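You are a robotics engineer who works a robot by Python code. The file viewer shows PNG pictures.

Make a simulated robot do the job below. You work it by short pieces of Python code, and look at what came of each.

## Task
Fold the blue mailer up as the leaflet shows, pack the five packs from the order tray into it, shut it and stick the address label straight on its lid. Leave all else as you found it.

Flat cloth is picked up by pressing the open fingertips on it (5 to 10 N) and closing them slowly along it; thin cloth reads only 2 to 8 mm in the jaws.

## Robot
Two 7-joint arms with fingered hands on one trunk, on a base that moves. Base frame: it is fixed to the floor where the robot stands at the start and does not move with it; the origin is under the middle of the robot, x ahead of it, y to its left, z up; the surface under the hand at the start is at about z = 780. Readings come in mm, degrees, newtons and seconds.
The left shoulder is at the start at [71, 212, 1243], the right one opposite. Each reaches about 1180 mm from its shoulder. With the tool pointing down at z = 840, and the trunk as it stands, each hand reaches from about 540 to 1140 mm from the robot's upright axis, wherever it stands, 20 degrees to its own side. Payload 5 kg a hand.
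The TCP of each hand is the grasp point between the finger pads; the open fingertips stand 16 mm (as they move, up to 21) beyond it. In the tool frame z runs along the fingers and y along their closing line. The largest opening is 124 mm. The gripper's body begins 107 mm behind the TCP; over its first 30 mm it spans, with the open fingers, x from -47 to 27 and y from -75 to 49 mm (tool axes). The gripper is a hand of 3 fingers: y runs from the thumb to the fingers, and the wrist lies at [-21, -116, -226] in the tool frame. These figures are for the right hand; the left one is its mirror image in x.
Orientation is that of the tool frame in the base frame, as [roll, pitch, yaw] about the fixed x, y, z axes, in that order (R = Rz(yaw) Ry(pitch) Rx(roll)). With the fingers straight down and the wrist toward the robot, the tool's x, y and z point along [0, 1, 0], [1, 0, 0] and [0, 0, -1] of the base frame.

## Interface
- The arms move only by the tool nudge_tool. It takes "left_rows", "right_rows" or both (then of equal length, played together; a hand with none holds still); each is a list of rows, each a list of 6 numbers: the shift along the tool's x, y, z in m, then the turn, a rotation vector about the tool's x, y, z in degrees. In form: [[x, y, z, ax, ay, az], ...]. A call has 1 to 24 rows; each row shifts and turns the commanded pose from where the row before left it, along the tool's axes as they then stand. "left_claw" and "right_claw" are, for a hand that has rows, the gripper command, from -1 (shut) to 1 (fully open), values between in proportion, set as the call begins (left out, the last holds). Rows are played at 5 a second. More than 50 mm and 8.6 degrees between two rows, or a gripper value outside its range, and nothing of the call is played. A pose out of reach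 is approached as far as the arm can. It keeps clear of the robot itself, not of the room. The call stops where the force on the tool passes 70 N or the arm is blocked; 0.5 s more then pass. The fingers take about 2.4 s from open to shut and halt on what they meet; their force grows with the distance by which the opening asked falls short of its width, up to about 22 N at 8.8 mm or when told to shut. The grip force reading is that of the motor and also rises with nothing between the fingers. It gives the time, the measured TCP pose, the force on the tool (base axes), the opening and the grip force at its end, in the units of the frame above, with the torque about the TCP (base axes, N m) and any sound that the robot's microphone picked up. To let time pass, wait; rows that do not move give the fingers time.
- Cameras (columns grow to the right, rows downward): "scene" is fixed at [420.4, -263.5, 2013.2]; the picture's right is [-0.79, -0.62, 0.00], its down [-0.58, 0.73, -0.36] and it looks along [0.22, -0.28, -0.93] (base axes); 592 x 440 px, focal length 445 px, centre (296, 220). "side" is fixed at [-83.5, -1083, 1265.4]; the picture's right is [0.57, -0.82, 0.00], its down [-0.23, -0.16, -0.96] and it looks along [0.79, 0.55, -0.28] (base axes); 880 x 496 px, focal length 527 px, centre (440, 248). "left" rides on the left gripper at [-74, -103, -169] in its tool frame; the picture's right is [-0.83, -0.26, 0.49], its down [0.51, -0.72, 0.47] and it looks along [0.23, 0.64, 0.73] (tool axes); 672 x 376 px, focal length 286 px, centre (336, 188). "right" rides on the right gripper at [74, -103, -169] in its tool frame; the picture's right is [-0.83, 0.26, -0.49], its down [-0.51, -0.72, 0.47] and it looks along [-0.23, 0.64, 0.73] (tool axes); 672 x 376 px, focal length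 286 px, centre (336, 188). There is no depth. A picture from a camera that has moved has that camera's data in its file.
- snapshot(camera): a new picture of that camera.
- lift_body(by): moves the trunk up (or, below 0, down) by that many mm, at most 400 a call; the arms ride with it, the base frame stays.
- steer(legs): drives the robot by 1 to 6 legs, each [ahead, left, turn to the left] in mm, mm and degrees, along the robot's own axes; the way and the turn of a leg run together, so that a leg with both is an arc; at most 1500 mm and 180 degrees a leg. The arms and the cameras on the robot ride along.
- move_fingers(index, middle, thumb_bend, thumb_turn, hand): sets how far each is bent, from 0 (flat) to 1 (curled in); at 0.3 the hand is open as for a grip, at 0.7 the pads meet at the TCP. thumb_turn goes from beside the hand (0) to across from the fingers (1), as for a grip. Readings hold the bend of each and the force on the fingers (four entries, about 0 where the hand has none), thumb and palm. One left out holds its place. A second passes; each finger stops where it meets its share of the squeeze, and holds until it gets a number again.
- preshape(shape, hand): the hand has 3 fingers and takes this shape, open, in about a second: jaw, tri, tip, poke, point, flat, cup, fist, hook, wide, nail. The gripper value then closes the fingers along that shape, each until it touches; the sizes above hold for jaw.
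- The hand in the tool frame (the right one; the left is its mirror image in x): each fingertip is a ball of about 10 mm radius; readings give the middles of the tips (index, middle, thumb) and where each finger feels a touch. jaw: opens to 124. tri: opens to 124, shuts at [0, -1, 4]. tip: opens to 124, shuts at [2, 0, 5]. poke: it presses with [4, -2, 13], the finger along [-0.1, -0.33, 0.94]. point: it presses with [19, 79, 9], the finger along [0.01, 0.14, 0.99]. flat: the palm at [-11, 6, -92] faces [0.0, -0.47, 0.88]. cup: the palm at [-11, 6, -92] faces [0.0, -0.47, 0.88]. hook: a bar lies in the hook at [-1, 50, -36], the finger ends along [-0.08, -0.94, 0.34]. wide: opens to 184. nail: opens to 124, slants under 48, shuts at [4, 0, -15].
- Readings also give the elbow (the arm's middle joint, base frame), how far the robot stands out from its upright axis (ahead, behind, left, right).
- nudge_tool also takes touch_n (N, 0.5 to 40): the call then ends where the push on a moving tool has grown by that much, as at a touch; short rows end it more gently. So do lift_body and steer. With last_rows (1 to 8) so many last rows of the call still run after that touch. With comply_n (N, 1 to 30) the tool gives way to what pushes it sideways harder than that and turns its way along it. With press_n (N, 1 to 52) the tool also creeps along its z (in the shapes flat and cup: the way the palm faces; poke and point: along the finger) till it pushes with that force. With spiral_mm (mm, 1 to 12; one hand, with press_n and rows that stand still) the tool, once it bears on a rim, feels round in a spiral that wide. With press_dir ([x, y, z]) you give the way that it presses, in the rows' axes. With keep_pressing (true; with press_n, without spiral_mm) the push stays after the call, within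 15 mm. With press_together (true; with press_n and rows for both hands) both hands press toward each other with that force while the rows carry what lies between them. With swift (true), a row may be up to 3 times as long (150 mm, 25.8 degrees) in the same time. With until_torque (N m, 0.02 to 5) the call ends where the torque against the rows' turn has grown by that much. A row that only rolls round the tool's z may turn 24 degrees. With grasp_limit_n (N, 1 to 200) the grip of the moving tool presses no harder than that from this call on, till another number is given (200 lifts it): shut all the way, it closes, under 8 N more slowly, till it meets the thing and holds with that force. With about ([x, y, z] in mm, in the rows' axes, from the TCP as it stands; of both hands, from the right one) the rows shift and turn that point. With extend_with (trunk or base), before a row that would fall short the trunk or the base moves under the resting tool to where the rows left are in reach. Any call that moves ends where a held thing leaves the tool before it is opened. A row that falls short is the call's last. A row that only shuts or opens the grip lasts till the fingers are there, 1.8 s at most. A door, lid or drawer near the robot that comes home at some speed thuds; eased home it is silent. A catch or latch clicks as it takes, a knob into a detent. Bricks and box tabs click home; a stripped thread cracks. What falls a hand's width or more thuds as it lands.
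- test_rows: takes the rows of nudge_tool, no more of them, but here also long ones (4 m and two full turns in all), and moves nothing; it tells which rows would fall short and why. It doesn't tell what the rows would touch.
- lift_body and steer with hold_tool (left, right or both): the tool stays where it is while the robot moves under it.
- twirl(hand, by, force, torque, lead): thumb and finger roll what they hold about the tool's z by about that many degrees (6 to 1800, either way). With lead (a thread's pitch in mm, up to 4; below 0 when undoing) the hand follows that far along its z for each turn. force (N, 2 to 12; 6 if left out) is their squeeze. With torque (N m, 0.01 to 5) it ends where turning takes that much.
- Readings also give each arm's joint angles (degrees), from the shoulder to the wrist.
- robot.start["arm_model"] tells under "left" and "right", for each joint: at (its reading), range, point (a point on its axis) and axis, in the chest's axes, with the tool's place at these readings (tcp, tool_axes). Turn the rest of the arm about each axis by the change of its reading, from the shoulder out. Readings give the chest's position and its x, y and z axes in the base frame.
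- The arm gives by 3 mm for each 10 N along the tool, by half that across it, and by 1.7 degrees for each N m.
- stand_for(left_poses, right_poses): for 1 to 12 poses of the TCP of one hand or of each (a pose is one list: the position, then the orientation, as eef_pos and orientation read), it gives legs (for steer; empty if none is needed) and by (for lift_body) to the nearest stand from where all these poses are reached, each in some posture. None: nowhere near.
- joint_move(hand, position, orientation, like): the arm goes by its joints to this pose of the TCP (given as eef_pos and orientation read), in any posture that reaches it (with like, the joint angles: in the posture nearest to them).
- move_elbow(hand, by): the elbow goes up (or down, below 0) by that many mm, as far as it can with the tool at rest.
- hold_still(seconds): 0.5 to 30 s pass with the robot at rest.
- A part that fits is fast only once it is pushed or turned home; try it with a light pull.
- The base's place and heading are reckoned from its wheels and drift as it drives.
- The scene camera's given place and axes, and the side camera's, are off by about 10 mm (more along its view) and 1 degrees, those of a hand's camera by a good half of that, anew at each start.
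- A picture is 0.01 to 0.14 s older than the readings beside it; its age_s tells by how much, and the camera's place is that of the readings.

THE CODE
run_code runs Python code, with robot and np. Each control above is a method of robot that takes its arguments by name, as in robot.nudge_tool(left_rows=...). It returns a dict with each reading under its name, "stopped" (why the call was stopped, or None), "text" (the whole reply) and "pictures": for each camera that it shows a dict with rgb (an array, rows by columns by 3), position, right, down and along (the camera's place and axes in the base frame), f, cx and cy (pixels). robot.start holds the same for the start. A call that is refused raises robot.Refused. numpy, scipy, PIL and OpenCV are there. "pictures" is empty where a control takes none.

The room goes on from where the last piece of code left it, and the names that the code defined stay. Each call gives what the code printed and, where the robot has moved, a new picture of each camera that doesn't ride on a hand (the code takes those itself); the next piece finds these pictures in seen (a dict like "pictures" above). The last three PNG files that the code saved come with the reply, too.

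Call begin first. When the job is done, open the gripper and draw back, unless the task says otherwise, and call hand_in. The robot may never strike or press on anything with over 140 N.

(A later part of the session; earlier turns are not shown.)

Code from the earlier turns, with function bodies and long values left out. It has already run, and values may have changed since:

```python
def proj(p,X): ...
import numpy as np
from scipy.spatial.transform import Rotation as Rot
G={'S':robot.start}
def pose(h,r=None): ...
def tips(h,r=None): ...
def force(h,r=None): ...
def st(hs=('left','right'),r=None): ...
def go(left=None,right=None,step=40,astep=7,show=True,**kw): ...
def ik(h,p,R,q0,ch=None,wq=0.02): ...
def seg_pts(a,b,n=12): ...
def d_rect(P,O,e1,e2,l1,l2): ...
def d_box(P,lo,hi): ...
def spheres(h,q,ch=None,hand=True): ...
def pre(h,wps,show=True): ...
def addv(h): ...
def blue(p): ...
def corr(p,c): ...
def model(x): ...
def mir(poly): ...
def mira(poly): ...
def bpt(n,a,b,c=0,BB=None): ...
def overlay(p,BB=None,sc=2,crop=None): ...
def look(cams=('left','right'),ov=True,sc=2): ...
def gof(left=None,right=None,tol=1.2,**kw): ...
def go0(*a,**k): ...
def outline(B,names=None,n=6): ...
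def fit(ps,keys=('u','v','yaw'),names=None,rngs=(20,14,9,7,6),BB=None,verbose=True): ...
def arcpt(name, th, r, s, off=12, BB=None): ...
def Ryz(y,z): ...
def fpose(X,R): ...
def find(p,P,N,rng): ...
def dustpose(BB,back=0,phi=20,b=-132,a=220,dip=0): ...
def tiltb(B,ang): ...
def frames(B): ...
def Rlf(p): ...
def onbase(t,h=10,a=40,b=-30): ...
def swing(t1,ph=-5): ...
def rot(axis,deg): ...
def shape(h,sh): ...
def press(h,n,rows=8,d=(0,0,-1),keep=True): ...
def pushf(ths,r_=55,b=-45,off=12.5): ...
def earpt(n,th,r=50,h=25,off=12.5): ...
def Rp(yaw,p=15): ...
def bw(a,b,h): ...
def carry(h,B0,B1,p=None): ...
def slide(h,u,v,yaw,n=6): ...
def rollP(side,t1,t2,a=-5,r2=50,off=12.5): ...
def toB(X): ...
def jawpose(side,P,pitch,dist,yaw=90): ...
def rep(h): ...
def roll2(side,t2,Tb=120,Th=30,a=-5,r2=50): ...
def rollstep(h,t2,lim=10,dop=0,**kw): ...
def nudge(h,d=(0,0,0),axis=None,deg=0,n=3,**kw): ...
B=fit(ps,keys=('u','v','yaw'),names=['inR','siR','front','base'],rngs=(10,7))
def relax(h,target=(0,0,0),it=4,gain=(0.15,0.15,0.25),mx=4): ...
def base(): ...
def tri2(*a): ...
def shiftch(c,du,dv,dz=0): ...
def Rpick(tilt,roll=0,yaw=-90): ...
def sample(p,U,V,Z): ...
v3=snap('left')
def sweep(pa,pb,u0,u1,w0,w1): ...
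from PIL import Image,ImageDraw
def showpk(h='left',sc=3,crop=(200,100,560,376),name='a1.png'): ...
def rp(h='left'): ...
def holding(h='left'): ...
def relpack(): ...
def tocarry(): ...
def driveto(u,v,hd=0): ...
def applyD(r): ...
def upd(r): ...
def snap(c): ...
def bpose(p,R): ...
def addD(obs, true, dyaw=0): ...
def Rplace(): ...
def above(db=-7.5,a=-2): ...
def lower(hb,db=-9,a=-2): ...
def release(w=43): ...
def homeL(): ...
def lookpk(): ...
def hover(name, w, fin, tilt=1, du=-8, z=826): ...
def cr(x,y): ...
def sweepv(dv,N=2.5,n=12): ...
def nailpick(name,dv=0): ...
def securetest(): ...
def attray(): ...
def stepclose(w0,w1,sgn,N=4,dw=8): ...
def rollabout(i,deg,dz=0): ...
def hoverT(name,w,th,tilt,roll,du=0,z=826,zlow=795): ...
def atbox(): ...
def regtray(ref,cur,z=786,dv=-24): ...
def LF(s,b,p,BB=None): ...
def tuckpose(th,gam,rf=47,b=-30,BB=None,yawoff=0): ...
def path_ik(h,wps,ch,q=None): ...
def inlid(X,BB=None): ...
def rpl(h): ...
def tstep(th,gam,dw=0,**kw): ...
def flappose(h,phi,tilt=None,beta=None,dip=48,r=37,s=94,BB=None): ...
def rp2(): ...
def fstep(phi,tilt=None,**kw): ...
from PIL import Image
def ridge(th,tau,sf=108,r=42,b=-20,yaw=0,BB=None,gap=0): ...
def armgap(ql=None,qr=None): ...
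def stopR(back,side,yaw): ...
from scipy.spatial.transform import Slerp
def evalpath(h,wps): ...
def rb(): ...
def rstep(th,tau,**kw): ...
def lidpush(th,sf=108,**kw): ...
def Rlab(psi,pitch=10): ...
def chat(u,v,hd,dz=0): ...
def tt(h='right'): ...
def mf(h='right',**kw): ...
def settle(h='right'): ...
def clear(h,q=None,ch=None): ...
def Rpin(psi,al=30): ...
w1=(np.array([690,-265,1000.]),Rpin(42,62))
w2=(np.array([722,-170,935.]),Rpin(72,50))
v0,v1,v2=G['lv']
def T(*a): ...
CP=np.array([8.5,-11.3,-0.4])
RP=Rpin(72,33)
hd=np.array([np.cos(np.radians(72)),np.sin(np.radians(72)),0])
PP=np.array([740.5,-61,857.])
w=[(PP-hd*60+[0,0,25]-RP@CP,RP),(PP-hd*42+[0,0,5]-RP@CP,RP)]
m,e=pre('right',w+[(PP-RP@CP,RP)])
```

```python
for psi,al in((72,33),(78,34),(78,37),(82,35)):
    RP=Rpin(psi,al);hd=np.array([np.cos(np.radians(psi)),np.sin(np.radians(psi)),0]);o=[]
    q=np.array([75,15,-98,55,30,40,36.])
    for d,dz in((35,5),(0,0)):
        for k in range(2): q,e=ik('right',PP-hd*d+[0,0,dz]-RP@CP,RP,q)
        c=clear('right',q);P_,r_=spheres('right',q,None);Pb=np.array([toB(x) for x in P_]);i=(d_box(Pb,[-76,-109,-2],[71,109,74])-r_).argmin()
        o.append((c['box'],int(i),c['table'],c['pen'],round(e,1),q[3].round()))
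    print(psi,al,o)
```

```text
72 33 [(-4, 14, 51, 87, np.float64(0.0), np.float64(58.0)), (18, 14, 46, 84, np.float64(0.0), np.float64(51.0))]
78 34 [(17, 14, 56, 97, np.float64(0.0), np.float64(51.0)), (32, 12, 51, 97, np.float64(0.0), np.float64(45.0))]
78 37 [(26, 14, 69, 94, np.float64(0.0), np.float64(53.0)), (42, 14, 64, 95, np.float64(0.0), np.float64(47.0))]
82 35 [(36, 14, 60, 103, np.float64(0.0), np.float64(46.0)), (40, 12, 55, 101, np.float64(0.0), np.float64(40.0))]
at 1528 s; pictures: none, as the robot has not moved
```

```python
RP=Rpin(80,35);hd=np.array([np.cos(np.radians(80)),np.sin(np.radians(80)),0])
w=[(PP-hd*55+[0,0,40]-RP@CP,RP),(PP-hd*38+[0,0,5]-RP@CP,RP)]
m,e=pre('right',w+[(PP-RP@CP,RP)])
assert e<1 and min(m.values())>15
go(right=w[:1],step=10,astep=3,show=False);print(clear('right'))
go(right=w[1:],step=6,astep=3,show=False,touch_n=4);st('right');print(clear('right'))
G['lv'].append(snap('right'));v3=G['lv'][-1]
from PIL import ImageDraw
def marks(p,pts,box,sc,name):
    im=Image.fromarray(p['rgb'][box[1]:box[3],box[0]:box[2]]).resize(((box[2]-box[0])*sc,(box[3]-box[1])*sc),Image.LANCZOS);d=ImageDraw.Draw(im)
    for X in pts:
        x,y=proj(p,np.array([X],float))[0];x=(x-box[0])*sc;y=(y-box[1])*sc;d.ellipse([x-4,y-4,x+4,y+4],outline=(255,0,0))
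    im.save(name)
LC=[[730.5,-73.2,857.6],[729.2,1.5,857.4],[841.2,-70.7,858],[843,7.5,857]]
marks(v3,LC+[tips('right')[0],tips('right')[2]],(230,180,410,340),6,'v1.png');print(tips('right'),v3['position'])
```

```text
pre right {'pen': 85, 'shelf': 147, 'leaf': 168, 'table': 55, 'gel': 708, 'up': 434, 'div': 436, 'wall': 302, 'box': 27, 'disp': 61} ikerr 0.0 q [  76.    9. -102.   43.   27.   49.   45.]
{'pen': 89, 'shelf': 152, 'leaf': 178, 'table': 95, 'gel': 767, 'up': 486, 'div': 493, 'wall': 312, 'box': 46, 'disp': 127}
  off target right 3.9 0.3
R p [745.3 -94.5 874.2] y [0.1, 0.56, 0.82] z [0.15, 0.81, -0.57] F [ 0.4 -0.7 -0.2] w 21.8 g 0.1 ff [0.0, 0.0, 0.0, 0.0, 0.0, 0.0] elb [ 419. -576. 1135.] q [76, 15, -101, 49, 26, 48, 45]
{'pen': 100, 'shelf': 172, 'leaf': 200, 'table': 62, 'gel': 747, 'up': 471, 'div': 475, 'wall': 308, 'box': 28, 'disp': 93}
[[ 736.  -100.9  872.1]
 [ 748.  -144.5  902.9]
 [ 735.4 -113.   836.9]] [ 638.1 -272.7  895.8]
at 1534 s; pictures: scene, side, v1.png
```

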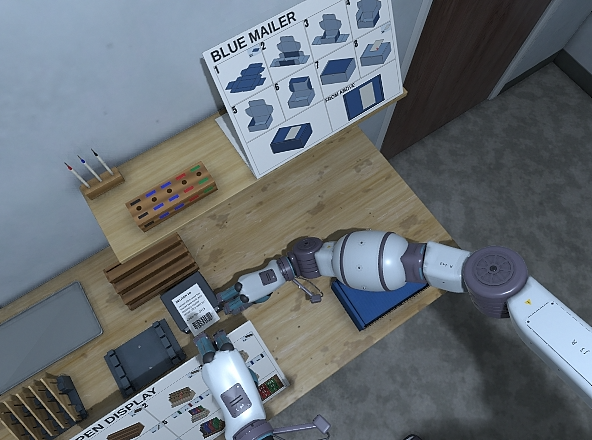

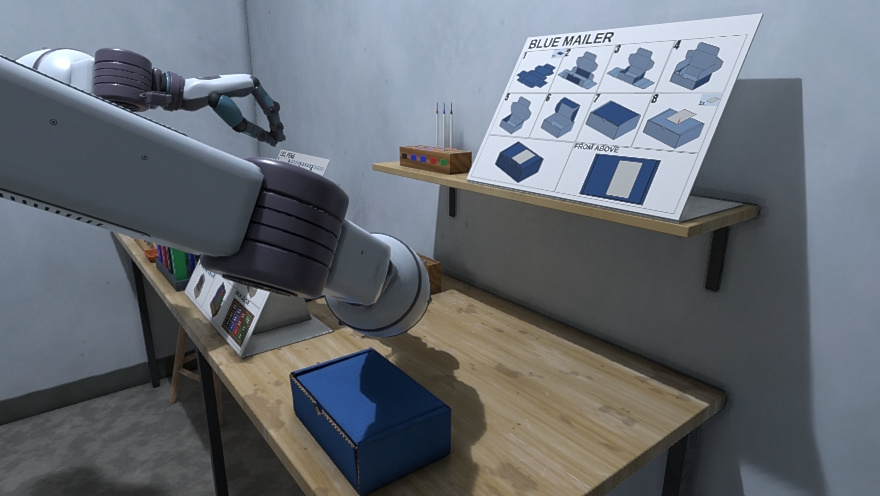

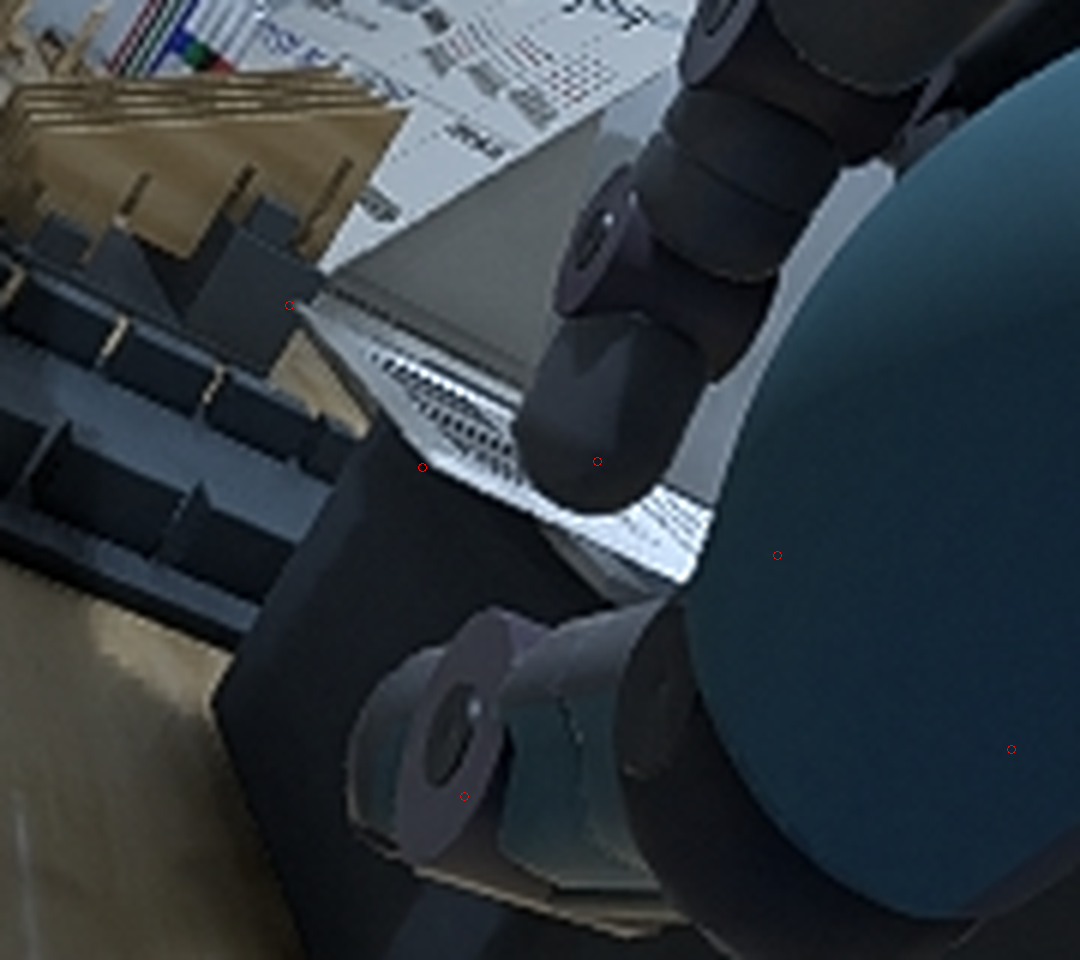

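```python
go(right=[(PP+[0,0,3]-RP@CP,RP)],step=3,astep=3,show=False,touch_n=2.5);st('right');print(G['S']['stopped'])
v4=snap('right');G['lv'].append(v4)
marks(v4,LC+[tips('right')[0],tips('right')[2]],(230,180,410,340),6,'v1.png');print(tips('right'))
p=snap('scene');Image.fromarray(p['rgb'][260:360,150:290]).resize((1120,800),Image.LANCZOS).save('s.png')
```

```text
R p [748.  -55.6 867.1] y [0.1, 0.57, 0.82] z [0.14, 0.81, -0.58] F [ 0.6 -0.3  0.7] w 21.8 g 0.1 ff [0.0, 0.1, 0.1, 0.0, 0.0, 0.0] elb [ 417. -534. 1129.] q [76, 9, -101, 43, 25, 49, 46]
None
[[ 738.8  -62.   865.1]
 [ 751.2 -105.5  896. ]
 [ 738.2  -74.2  829.9]]
at 1540 s; pictures: scene, side, v1.png, s.png
```

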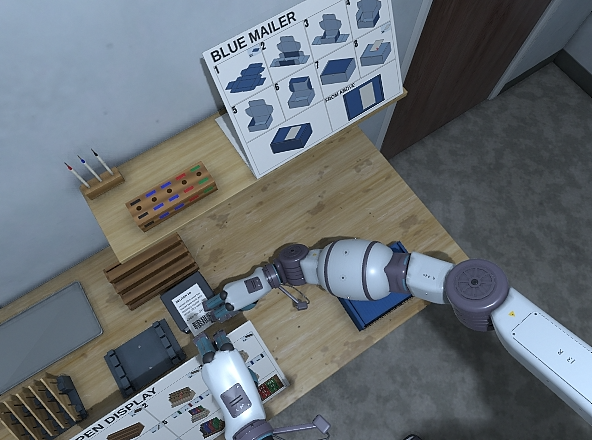

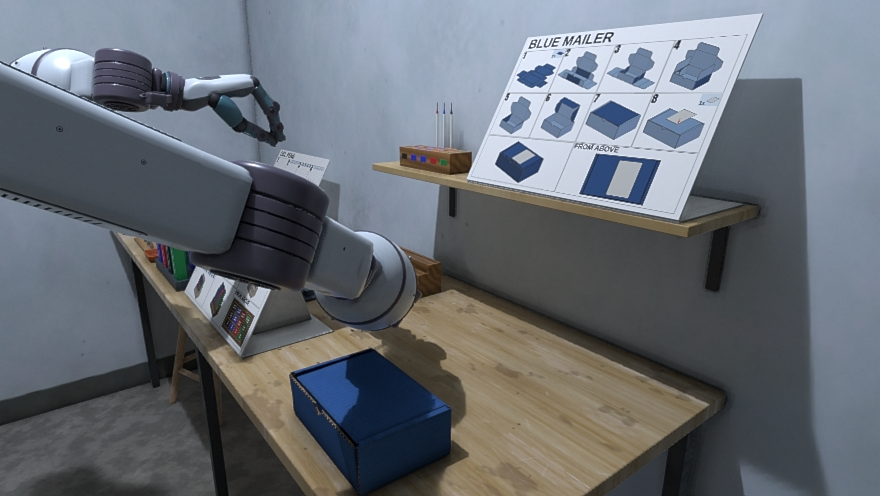

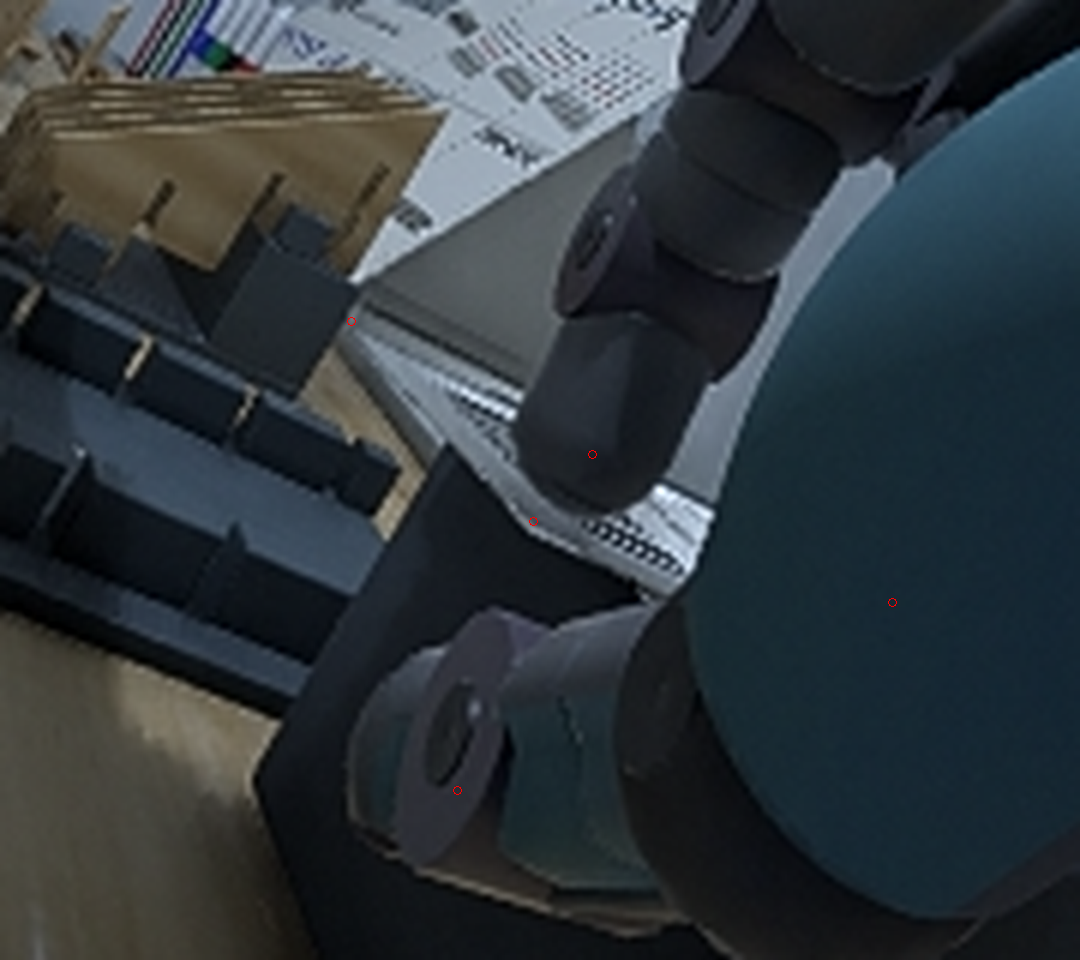

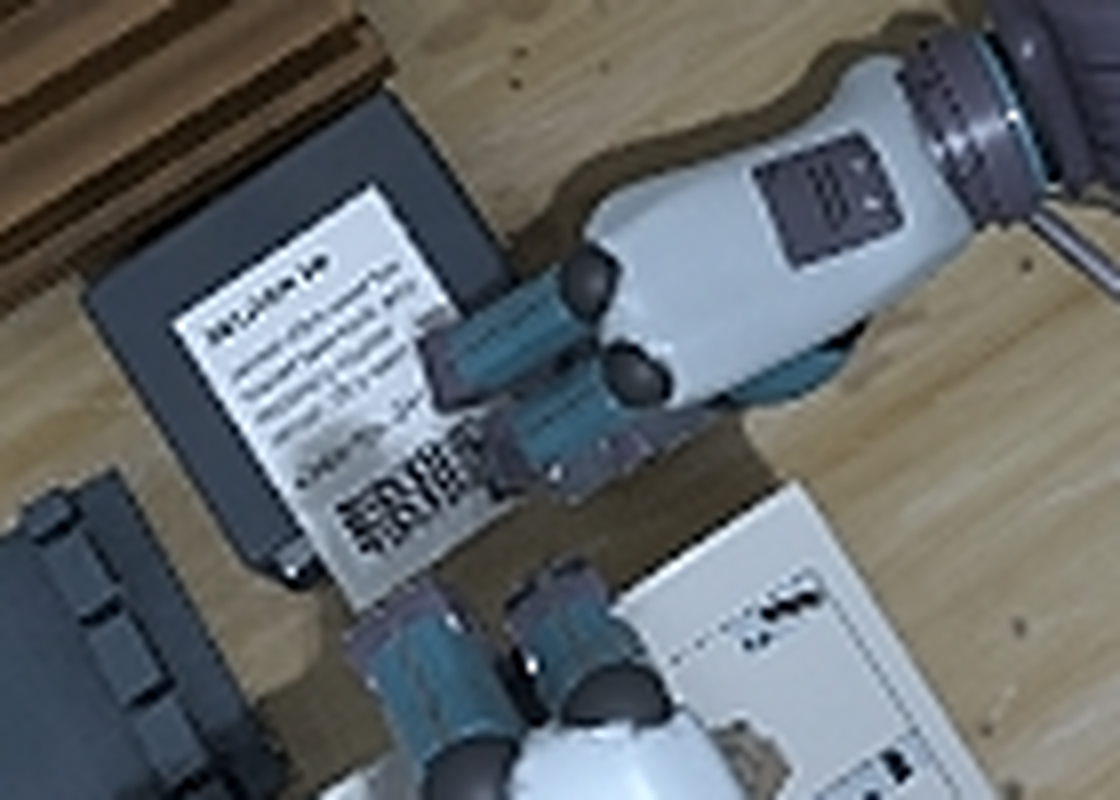

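```python
p,R=pose('right')
nudge('right',(2.5,2,0.5),n=3,grasp_limit_n=11);print(tips('right'))
mf(thumb_bend=0.62);mf(thumb_bend=0.85);settle();settle();print(G['S']['right_grip_force'],force('right'),G['S'].get('right_touch'))
v5=snap('right')
marks(v5,LC+[tips('right')[0],tips('right')[2]],(230,180,410,340),6,'v1.png');print(tips('right'))
```

```text
[[ 741.   -59.8  866.3]
 [ 753.4 -103.3  897.2]
 [ 740.   -70.6  831.8]]
I [ 8.  -6.2 -5.3] M [-11.6  -4.4 -56.4] T [  7.1 -26.3   4.2] d 22.3 tilt 25.0 roll 2.0 [0.76, 0.93, 0.62, 0.98] [0.3, 0.1, 0.0, 0.0, 0.1, 0.0] 6.6 fingers
I [ 8.6 -2.4 -4.6] M [-11.6  -4.4 -56.4] T [  8.2 -17.3   3.7] d 17.1 tilt 29.0 roll 1.0 [0.75, 0.93, 0.65, 0.98] [13.3, 0.0, 0.0, 0.0, 11.1, 0.0] 2.1 fingers
I [ 8.3 -1.6 -5.4] M [-11.6  -4.4 -56.4] T [  7.9 -17.4   2.8] d 17.8 tilt 27.0 roll 1.0 [0.75, 0.93, 0.65, 0.98] [12.7, 0.1, 0.1, 0.0, 10.5, 0.0] 2.1 fingers
I [ 8.3 -1.6 -5.4] M [-11.6  -4.4 -56.4] T [  7.9 -17.4   2.8] d 17.8 tilt 27.0 roll 1.0 [0.75, 0.93, 0.65, 0.98] [12.6, 0.0, 0.1, 0.0, 10.5, 0.0] 2.1 fingers
11.4 [-0.9 -0.5  1.6] [[8.7, -5.8, 4.4], None, [9.0, -12.2, -6.3]]
[[ 741.3  -57.5  870.9]
 [ 753.7 -103.7  897.7]
 [ 741.4  -59.8  853.3]]
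at 1547 s; pictures: scene, side, v1.png
```

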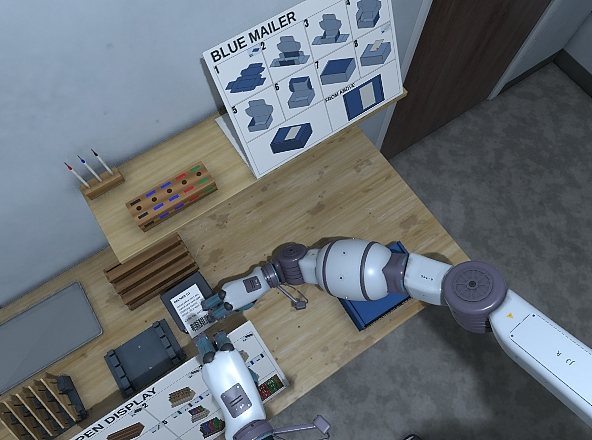

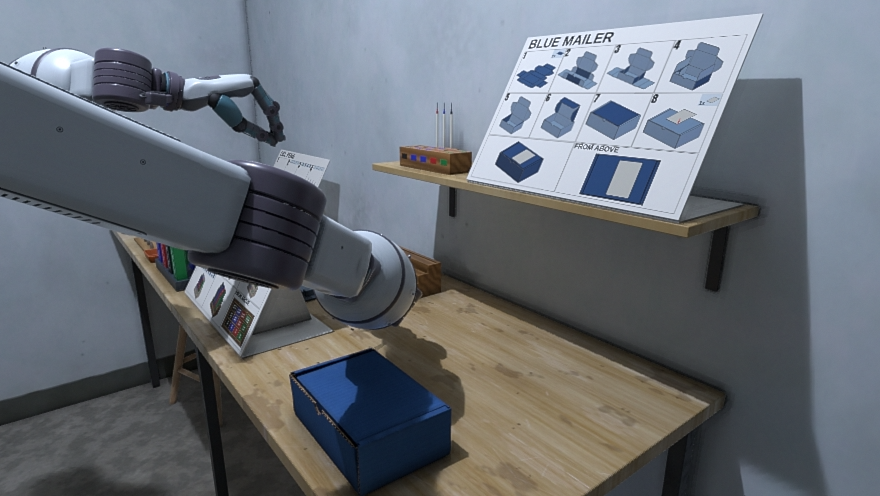

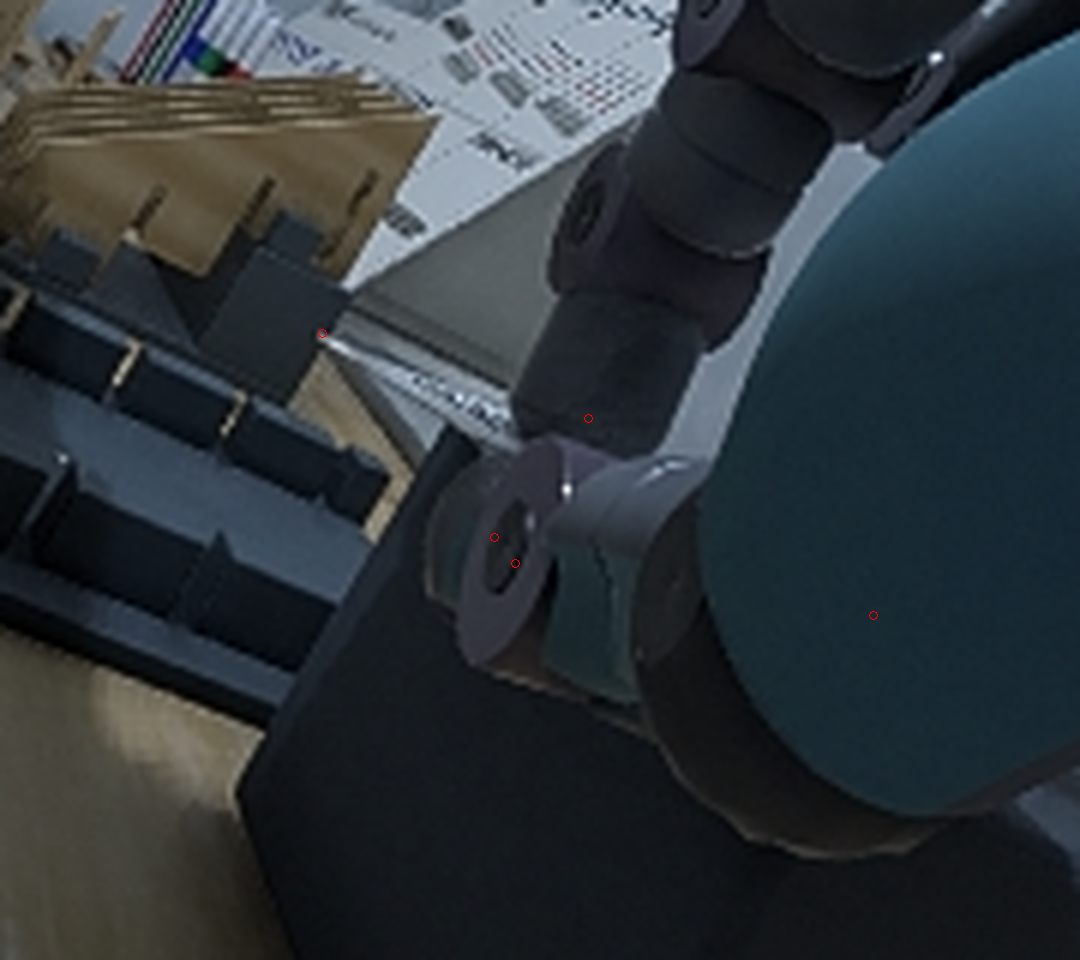

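```python
def lab_look(box=(200,150,420,340),sc=5):
    p=snap('right');G['right']=p
    Image.fromarray(p['rgb'][box[1]:box[3],box[0]:box[2]]).resize(((box[2]-box[0])*sc,(box[3]-box[1])*sc),Image.LANCZOS).save('v1.png')
    p=snap('scene');Image.fromarray(p['rgb'][260:360,150:290]).resize((1120,800),Image.LANCZOS).save('s.png')
for i in range(3):
    nudge('right',(0.5,0,5),n=5);r=upd(robot.hold_still(seconds=0.6));print(r['right_mean force'],r['right_finger forces'],r['stopped'])
tt();lab_look()
```

```text
[-0.37, 0.19, 0.83] [10.1, 0.1, 0.1, 0.1, 9.2, 0.0] None
[0.04, 0.2, 0.25] [8.7, 0.0, 0.0, 0.1, 8.7, 0.1] None
[-0.01, 0.26, -0.09] [8.7, 0.0, 0.1, 0.1, 8.6, 0.0] None
I [ 8.3 -1.6 -5.4] M [-11.6  -4.4 -56.4] T [  7.8 -15.5   3.1] d 16.3 tilt 31.0 roll 2.0 [0.75, 0.93, 0.66, 0.98] [8.7, 0.0, 0.1, 0.1, 8.6, 0.0] 1.0 fingers
at 1556 s; pictures: scene, side, v1.png, s.png
```

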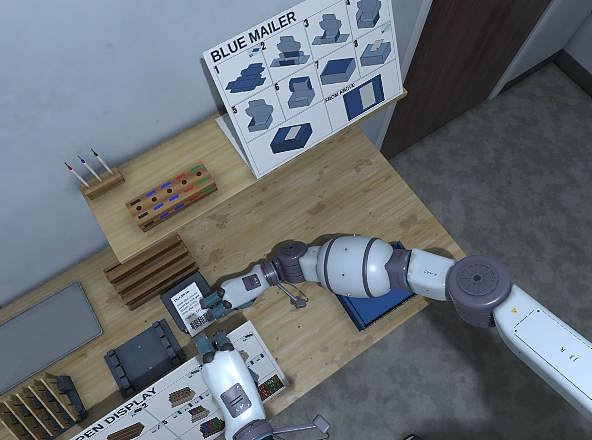

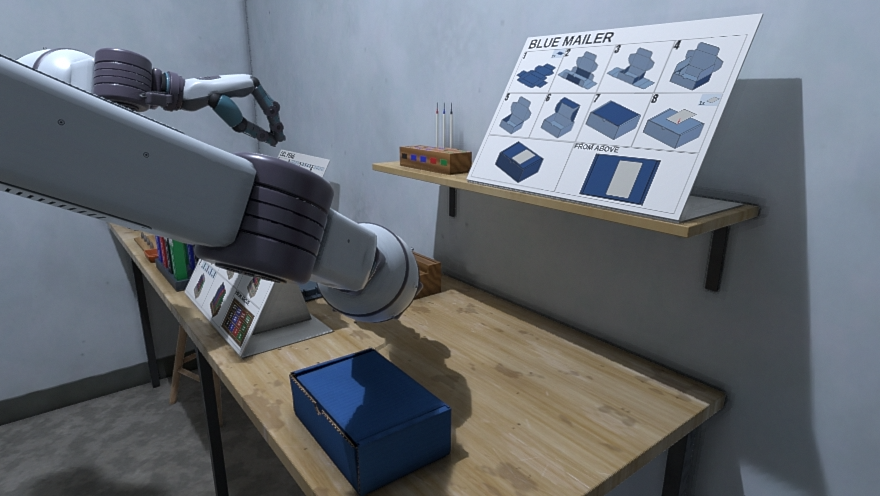

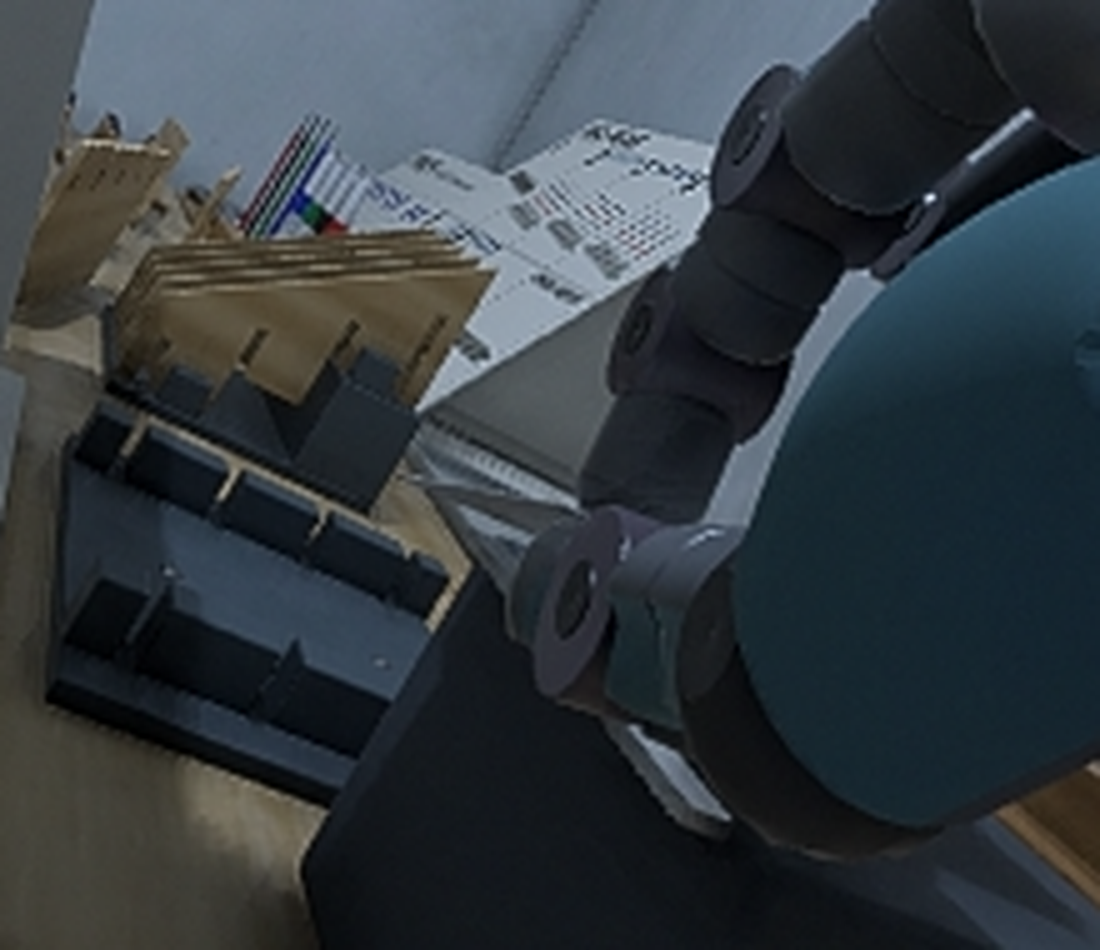

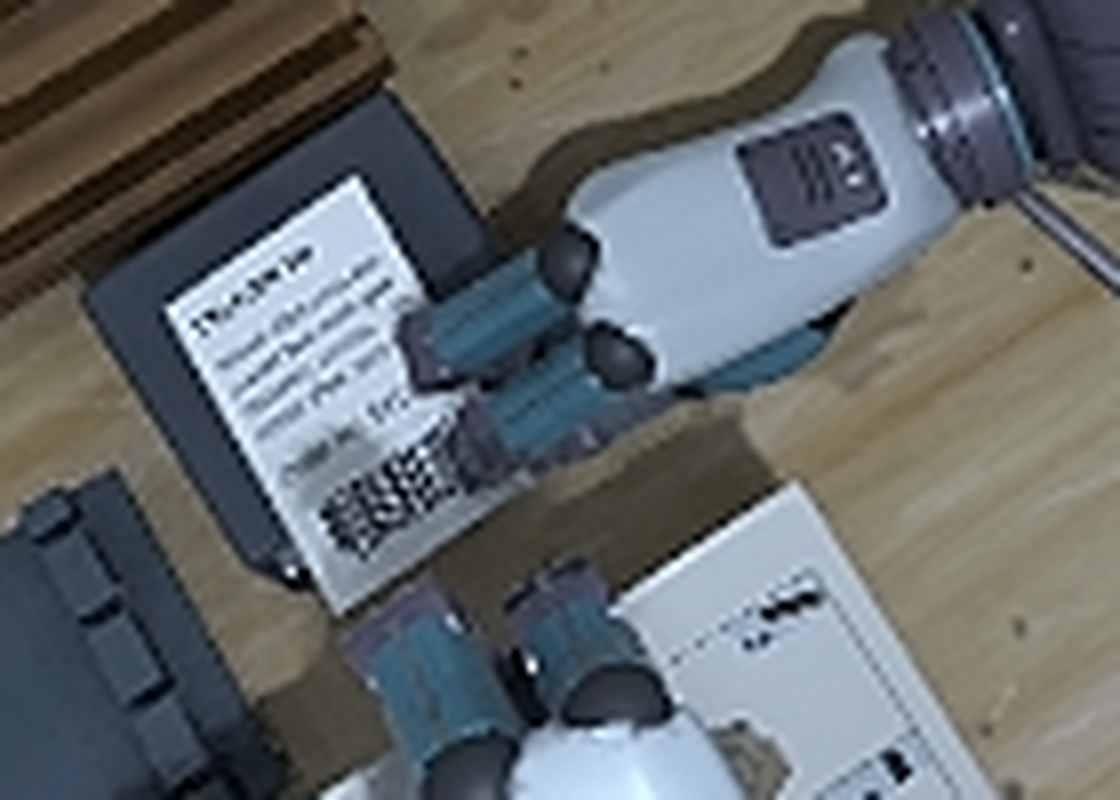

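```python
p,R=pose('right')
w=[(p+[3,0,25],R),(p+[5,-10,65],R)]
m,e=pre('right',w)
go(right=w,step=4,show=False);tt();print(G['S']['stopped'])
lab_look()
p=snap('side');Image.fromarray(p['rgb'][180:340,260:460]).resize((1000,800),Image.LANCZOS).save('side.png')
```

```text
pre right {'pen': 65, 'shelf': 111, 'leaf': 135, 'table': 99, 'gel': 711, 'up': 435, 'div': 439, 'wall': 292, 'box': 73, 'disp': 97} ikerr 0.0 q [  82.   15. -100.   55.   25.   42.   49.]
I [ 8.3 -1.6 -5.4] M [-11.6  -4.4 -56.4] T [  7.8 -15.5   3.1] d 16.3 tilt 31.0 roll 2.0 [0.75, 0.93, 0.66, 0.98] [8.6, 0.0, 0.0, 0.0, 8.7, 0.1] 1.0 fingers
None
at 1563 s; pictures: scene, side, v1.png, s.png, side.png
```

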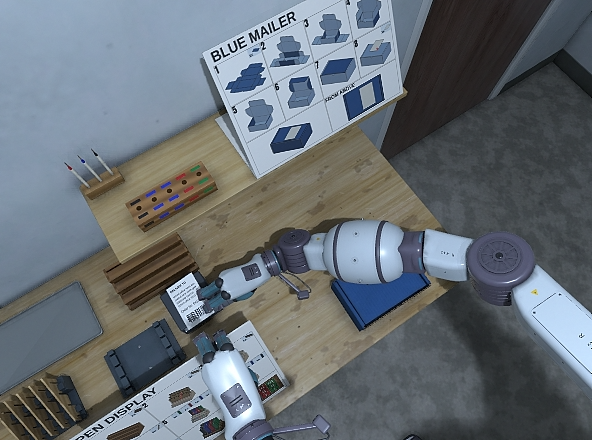

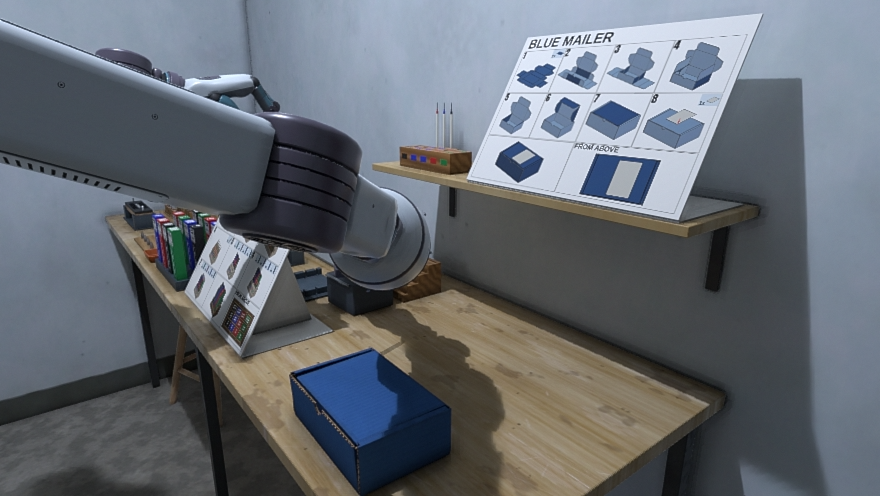

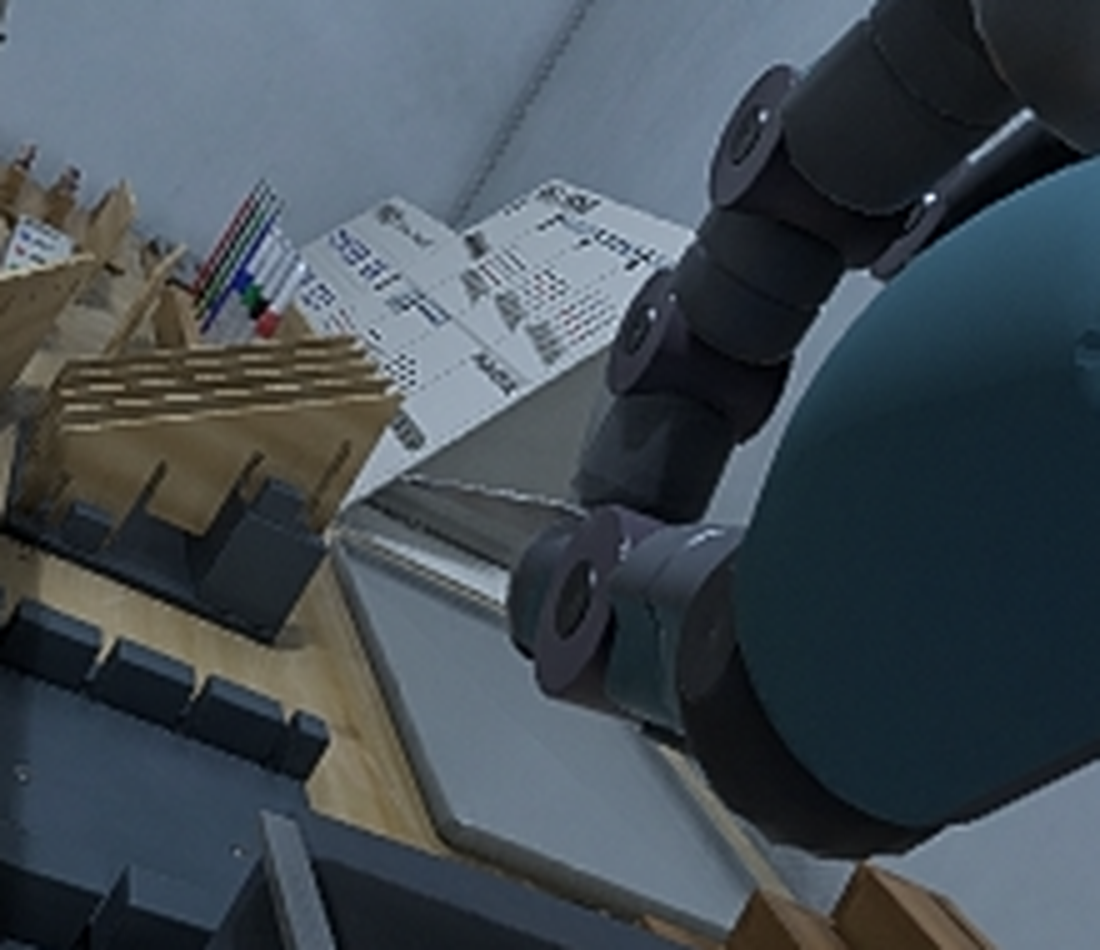

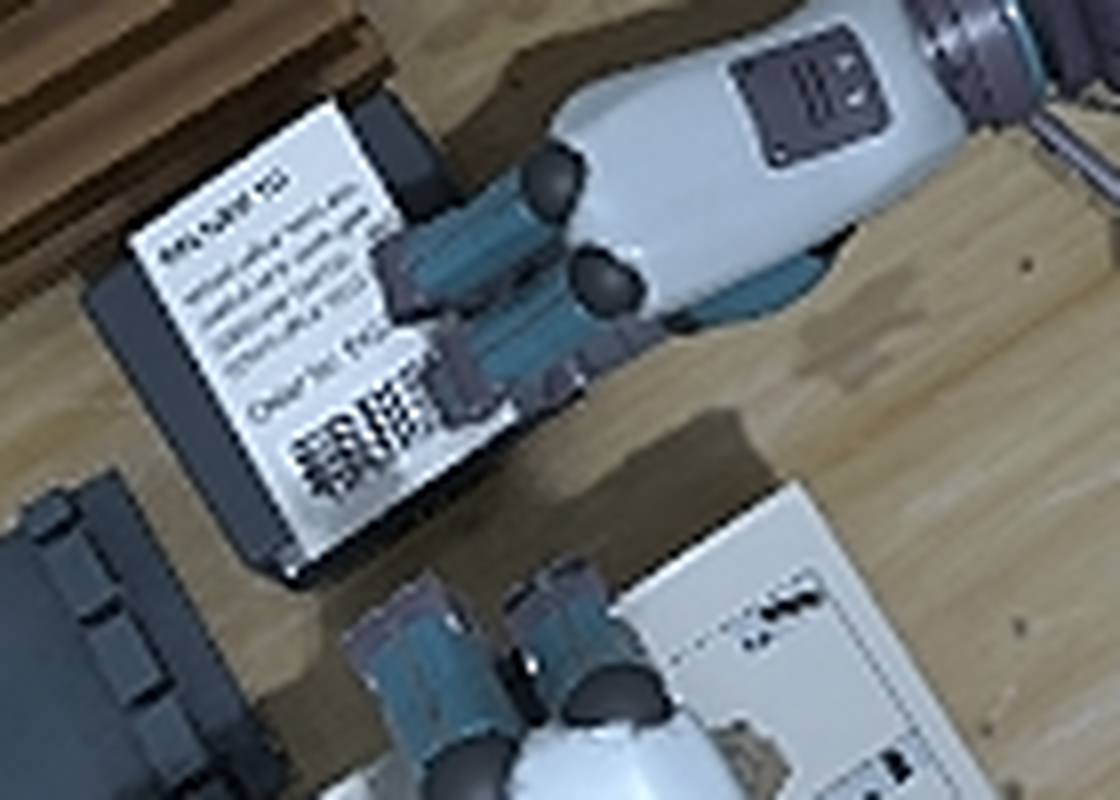

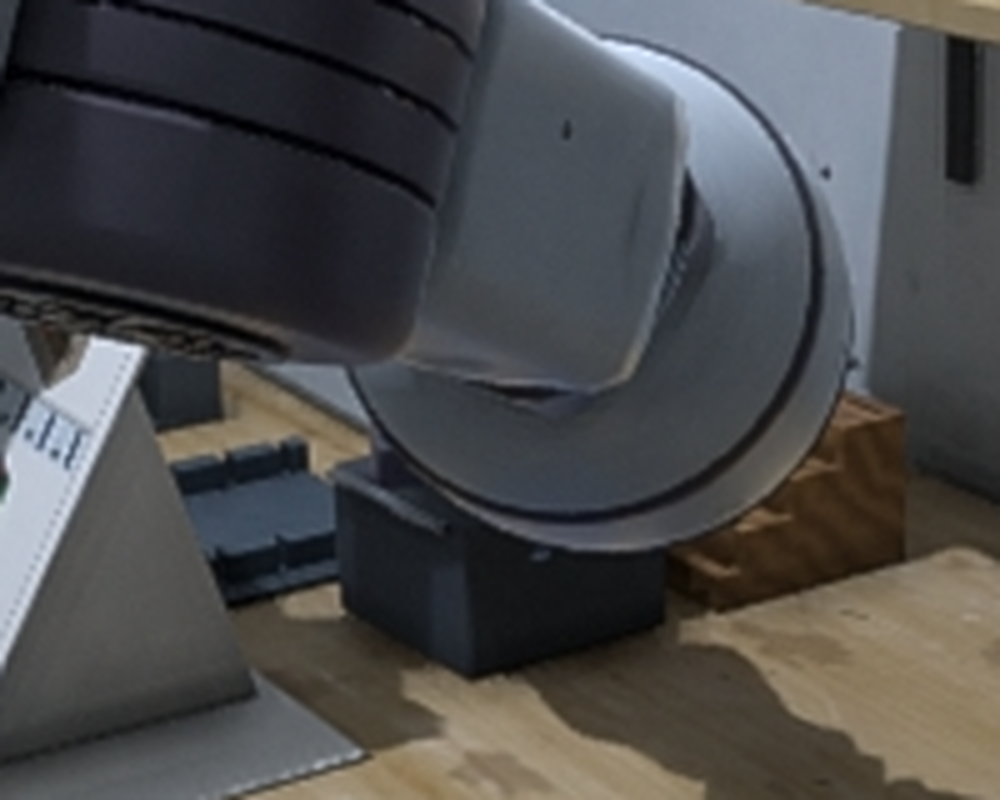

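```python
p,R=pose('right');Rb=frames(B)['base'][0]
CP=np.array([8.0,-8.5,-1.2])
w=[(np.array([745,-230,975.]),R),(bw(-45,-44,170)-R@CP,R)]
m,e=pre('right',w);assert e<1 and min(m.values())>25
go(right=w,step=10,show=False);tt();st('right');print(G['S']['stopped'],clear('right'))
p=snap('scene');G['sc1']=p;Image.fromarray(p['rgb'][220:350,300:480]).resize((1260,910),Image.LANCZOS).save('s.png')
shape('left','poke')
RV=stopR(0,12,25)
pl,Rl_=pose('left');Sv=Slerp([0,1],Rot.from_matrix([Rl_,RV]))
wl=[(np.array([620,-220,1160.]),Sv(0.5).as_matrix()),(bw(75,75,215),RV)]
m,e=pre('left',wl);print(evalpath('left',wl))
```

```text
pre right {'pen': 72, 'shelf': 110, 'leaf': 131, 'table': 144, 'gel': 758, 'up': 481, 'div': 489, 'wall': 297, 'box': 83, 'disp': 156} ikerr 0.0 q [  81.   68. -107.   95.   19.   57.   42.]
I [ 8.3 -1.6 -5.4] M [-11.6  -4.4 -56.4] T [  7.8 -15.5   3.1] d 16.3 tilt 31.0 roll 2.0 [0.75, 0.93, 0.66, 0.98] [8.6, 0.0, 0.0, 0.0, 8.7, 0.0] 1.0 fingers
R p [ 532.3 -506.5  958.9] y [0.1, 0.56, 0.82] z [0.13, 0.81, -0.57] F [0.2 0.4 0.7] w 1.0 g 9.0 ff [8.6, 0.0, 0.0, 0.0, 8.7, 0.0] elb [ 205. -932. 1261.] q [80, 68, -106, 95, 18, 57, 43]
None {'pen': 440, 'shelf': 318, 'leaf': 334, 'table': 148, 'gel': 1210, 'up': 878, 'div': 905, 'wall': 518, 'box': 126, 'disp': 548}
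pre left {'pen': 112, 'shelf': 196, 'leaf': 204, 'table': 289, 'gel': 729, 'up': 274, 'div': 408, 'wall': 406, 'box': 213, 'disp': 331} ikerr 0.0 q [ 84.  29. -84.  93.  86. -41.  -9.]
(202, 112, np.float64(0.0), array([ 84.,  29., -84.,  93.,  86., -41.,  -9.]))
at 1580 s; pictures: scene, side, s.png
```

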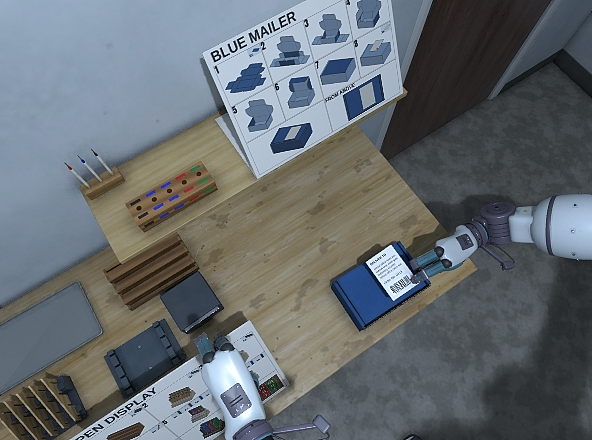

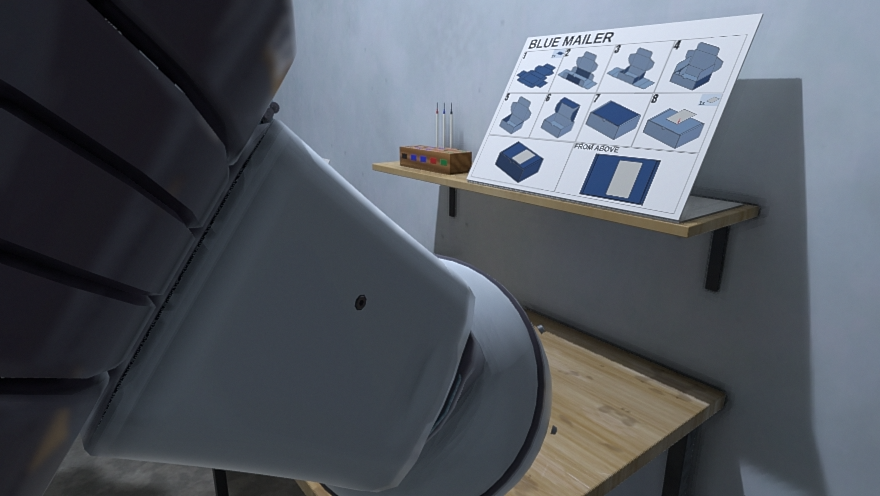

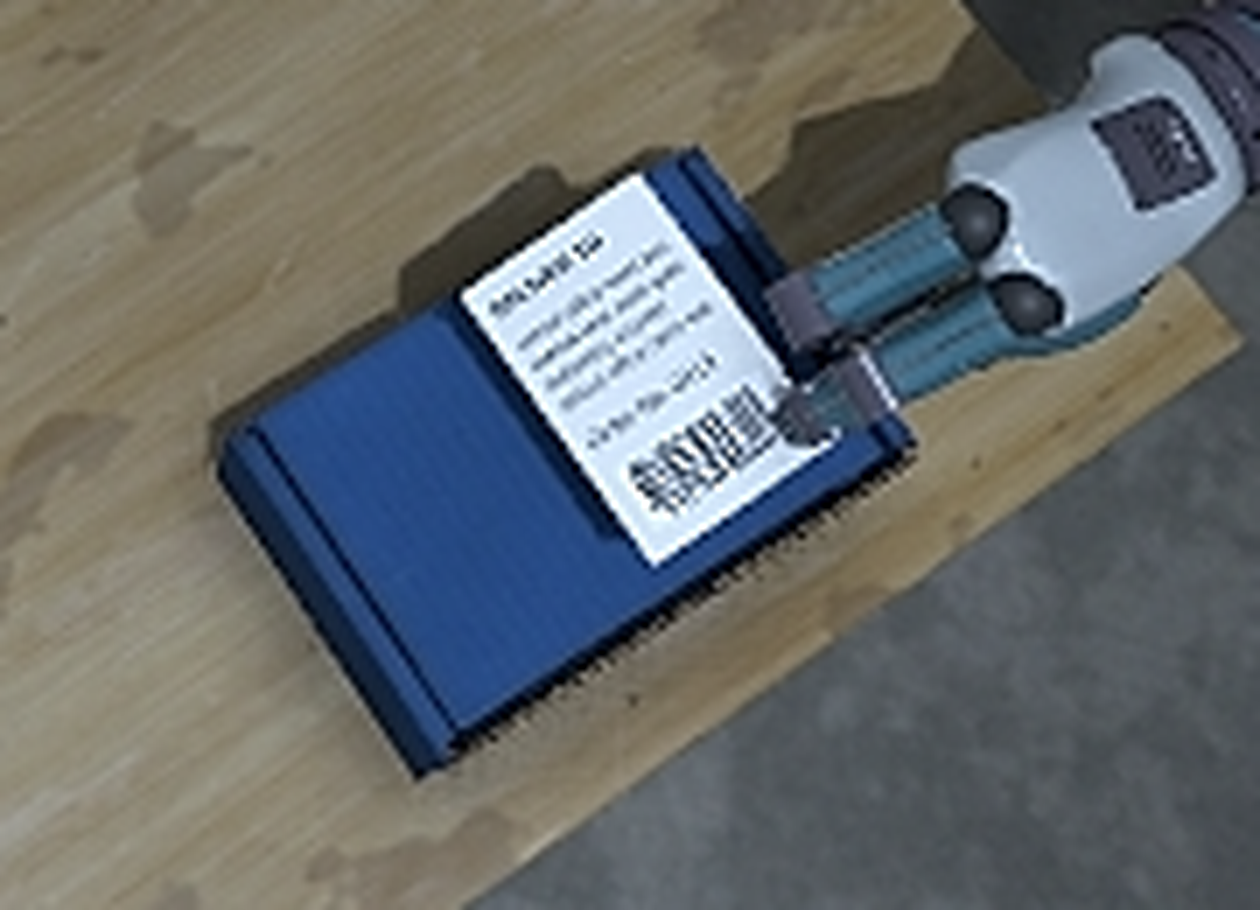

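```python
go(left=wl[:1],step=20,astep=5,show=False);print(clear('left')['pen'],armgap())
G['leafL']=snap('left')
go(left=wl[1:],step=20,astep=5,show=False);print(clear('left')['pen'],armgap());st('left')
p=snap('left');G['L1']=p;overlay(p,False,2).save('left.png')
overlay(G['leafL'],False,2).save('leaf.png')
p=snap('side');Image.fromarray(p['rgb'][135:220,565:680]).resize((1150,850),Image.LANCZOS).save('s.png')
```

```text
193 (313, (np.int64(0), np.int64(0)))
113 (202, (np.int64(18), np.int64(18)))
L p [ 648.8 -395.5  995.9] y [0.4, -0.9, 0.19] z [-0.0, -0.21, -0.98] F [-0.2  0.5 -0.1] w 0.0 g 0.1 ff [0.0, 0.1, 0.0, 0.0, 0.0, 0.1] elb [ 386.  134. 1229.] q [86, 29, -86, 94, 86, -39, -9]
at 1586 s; pictures: scene, side, left.png, leaf.png, s.png
```

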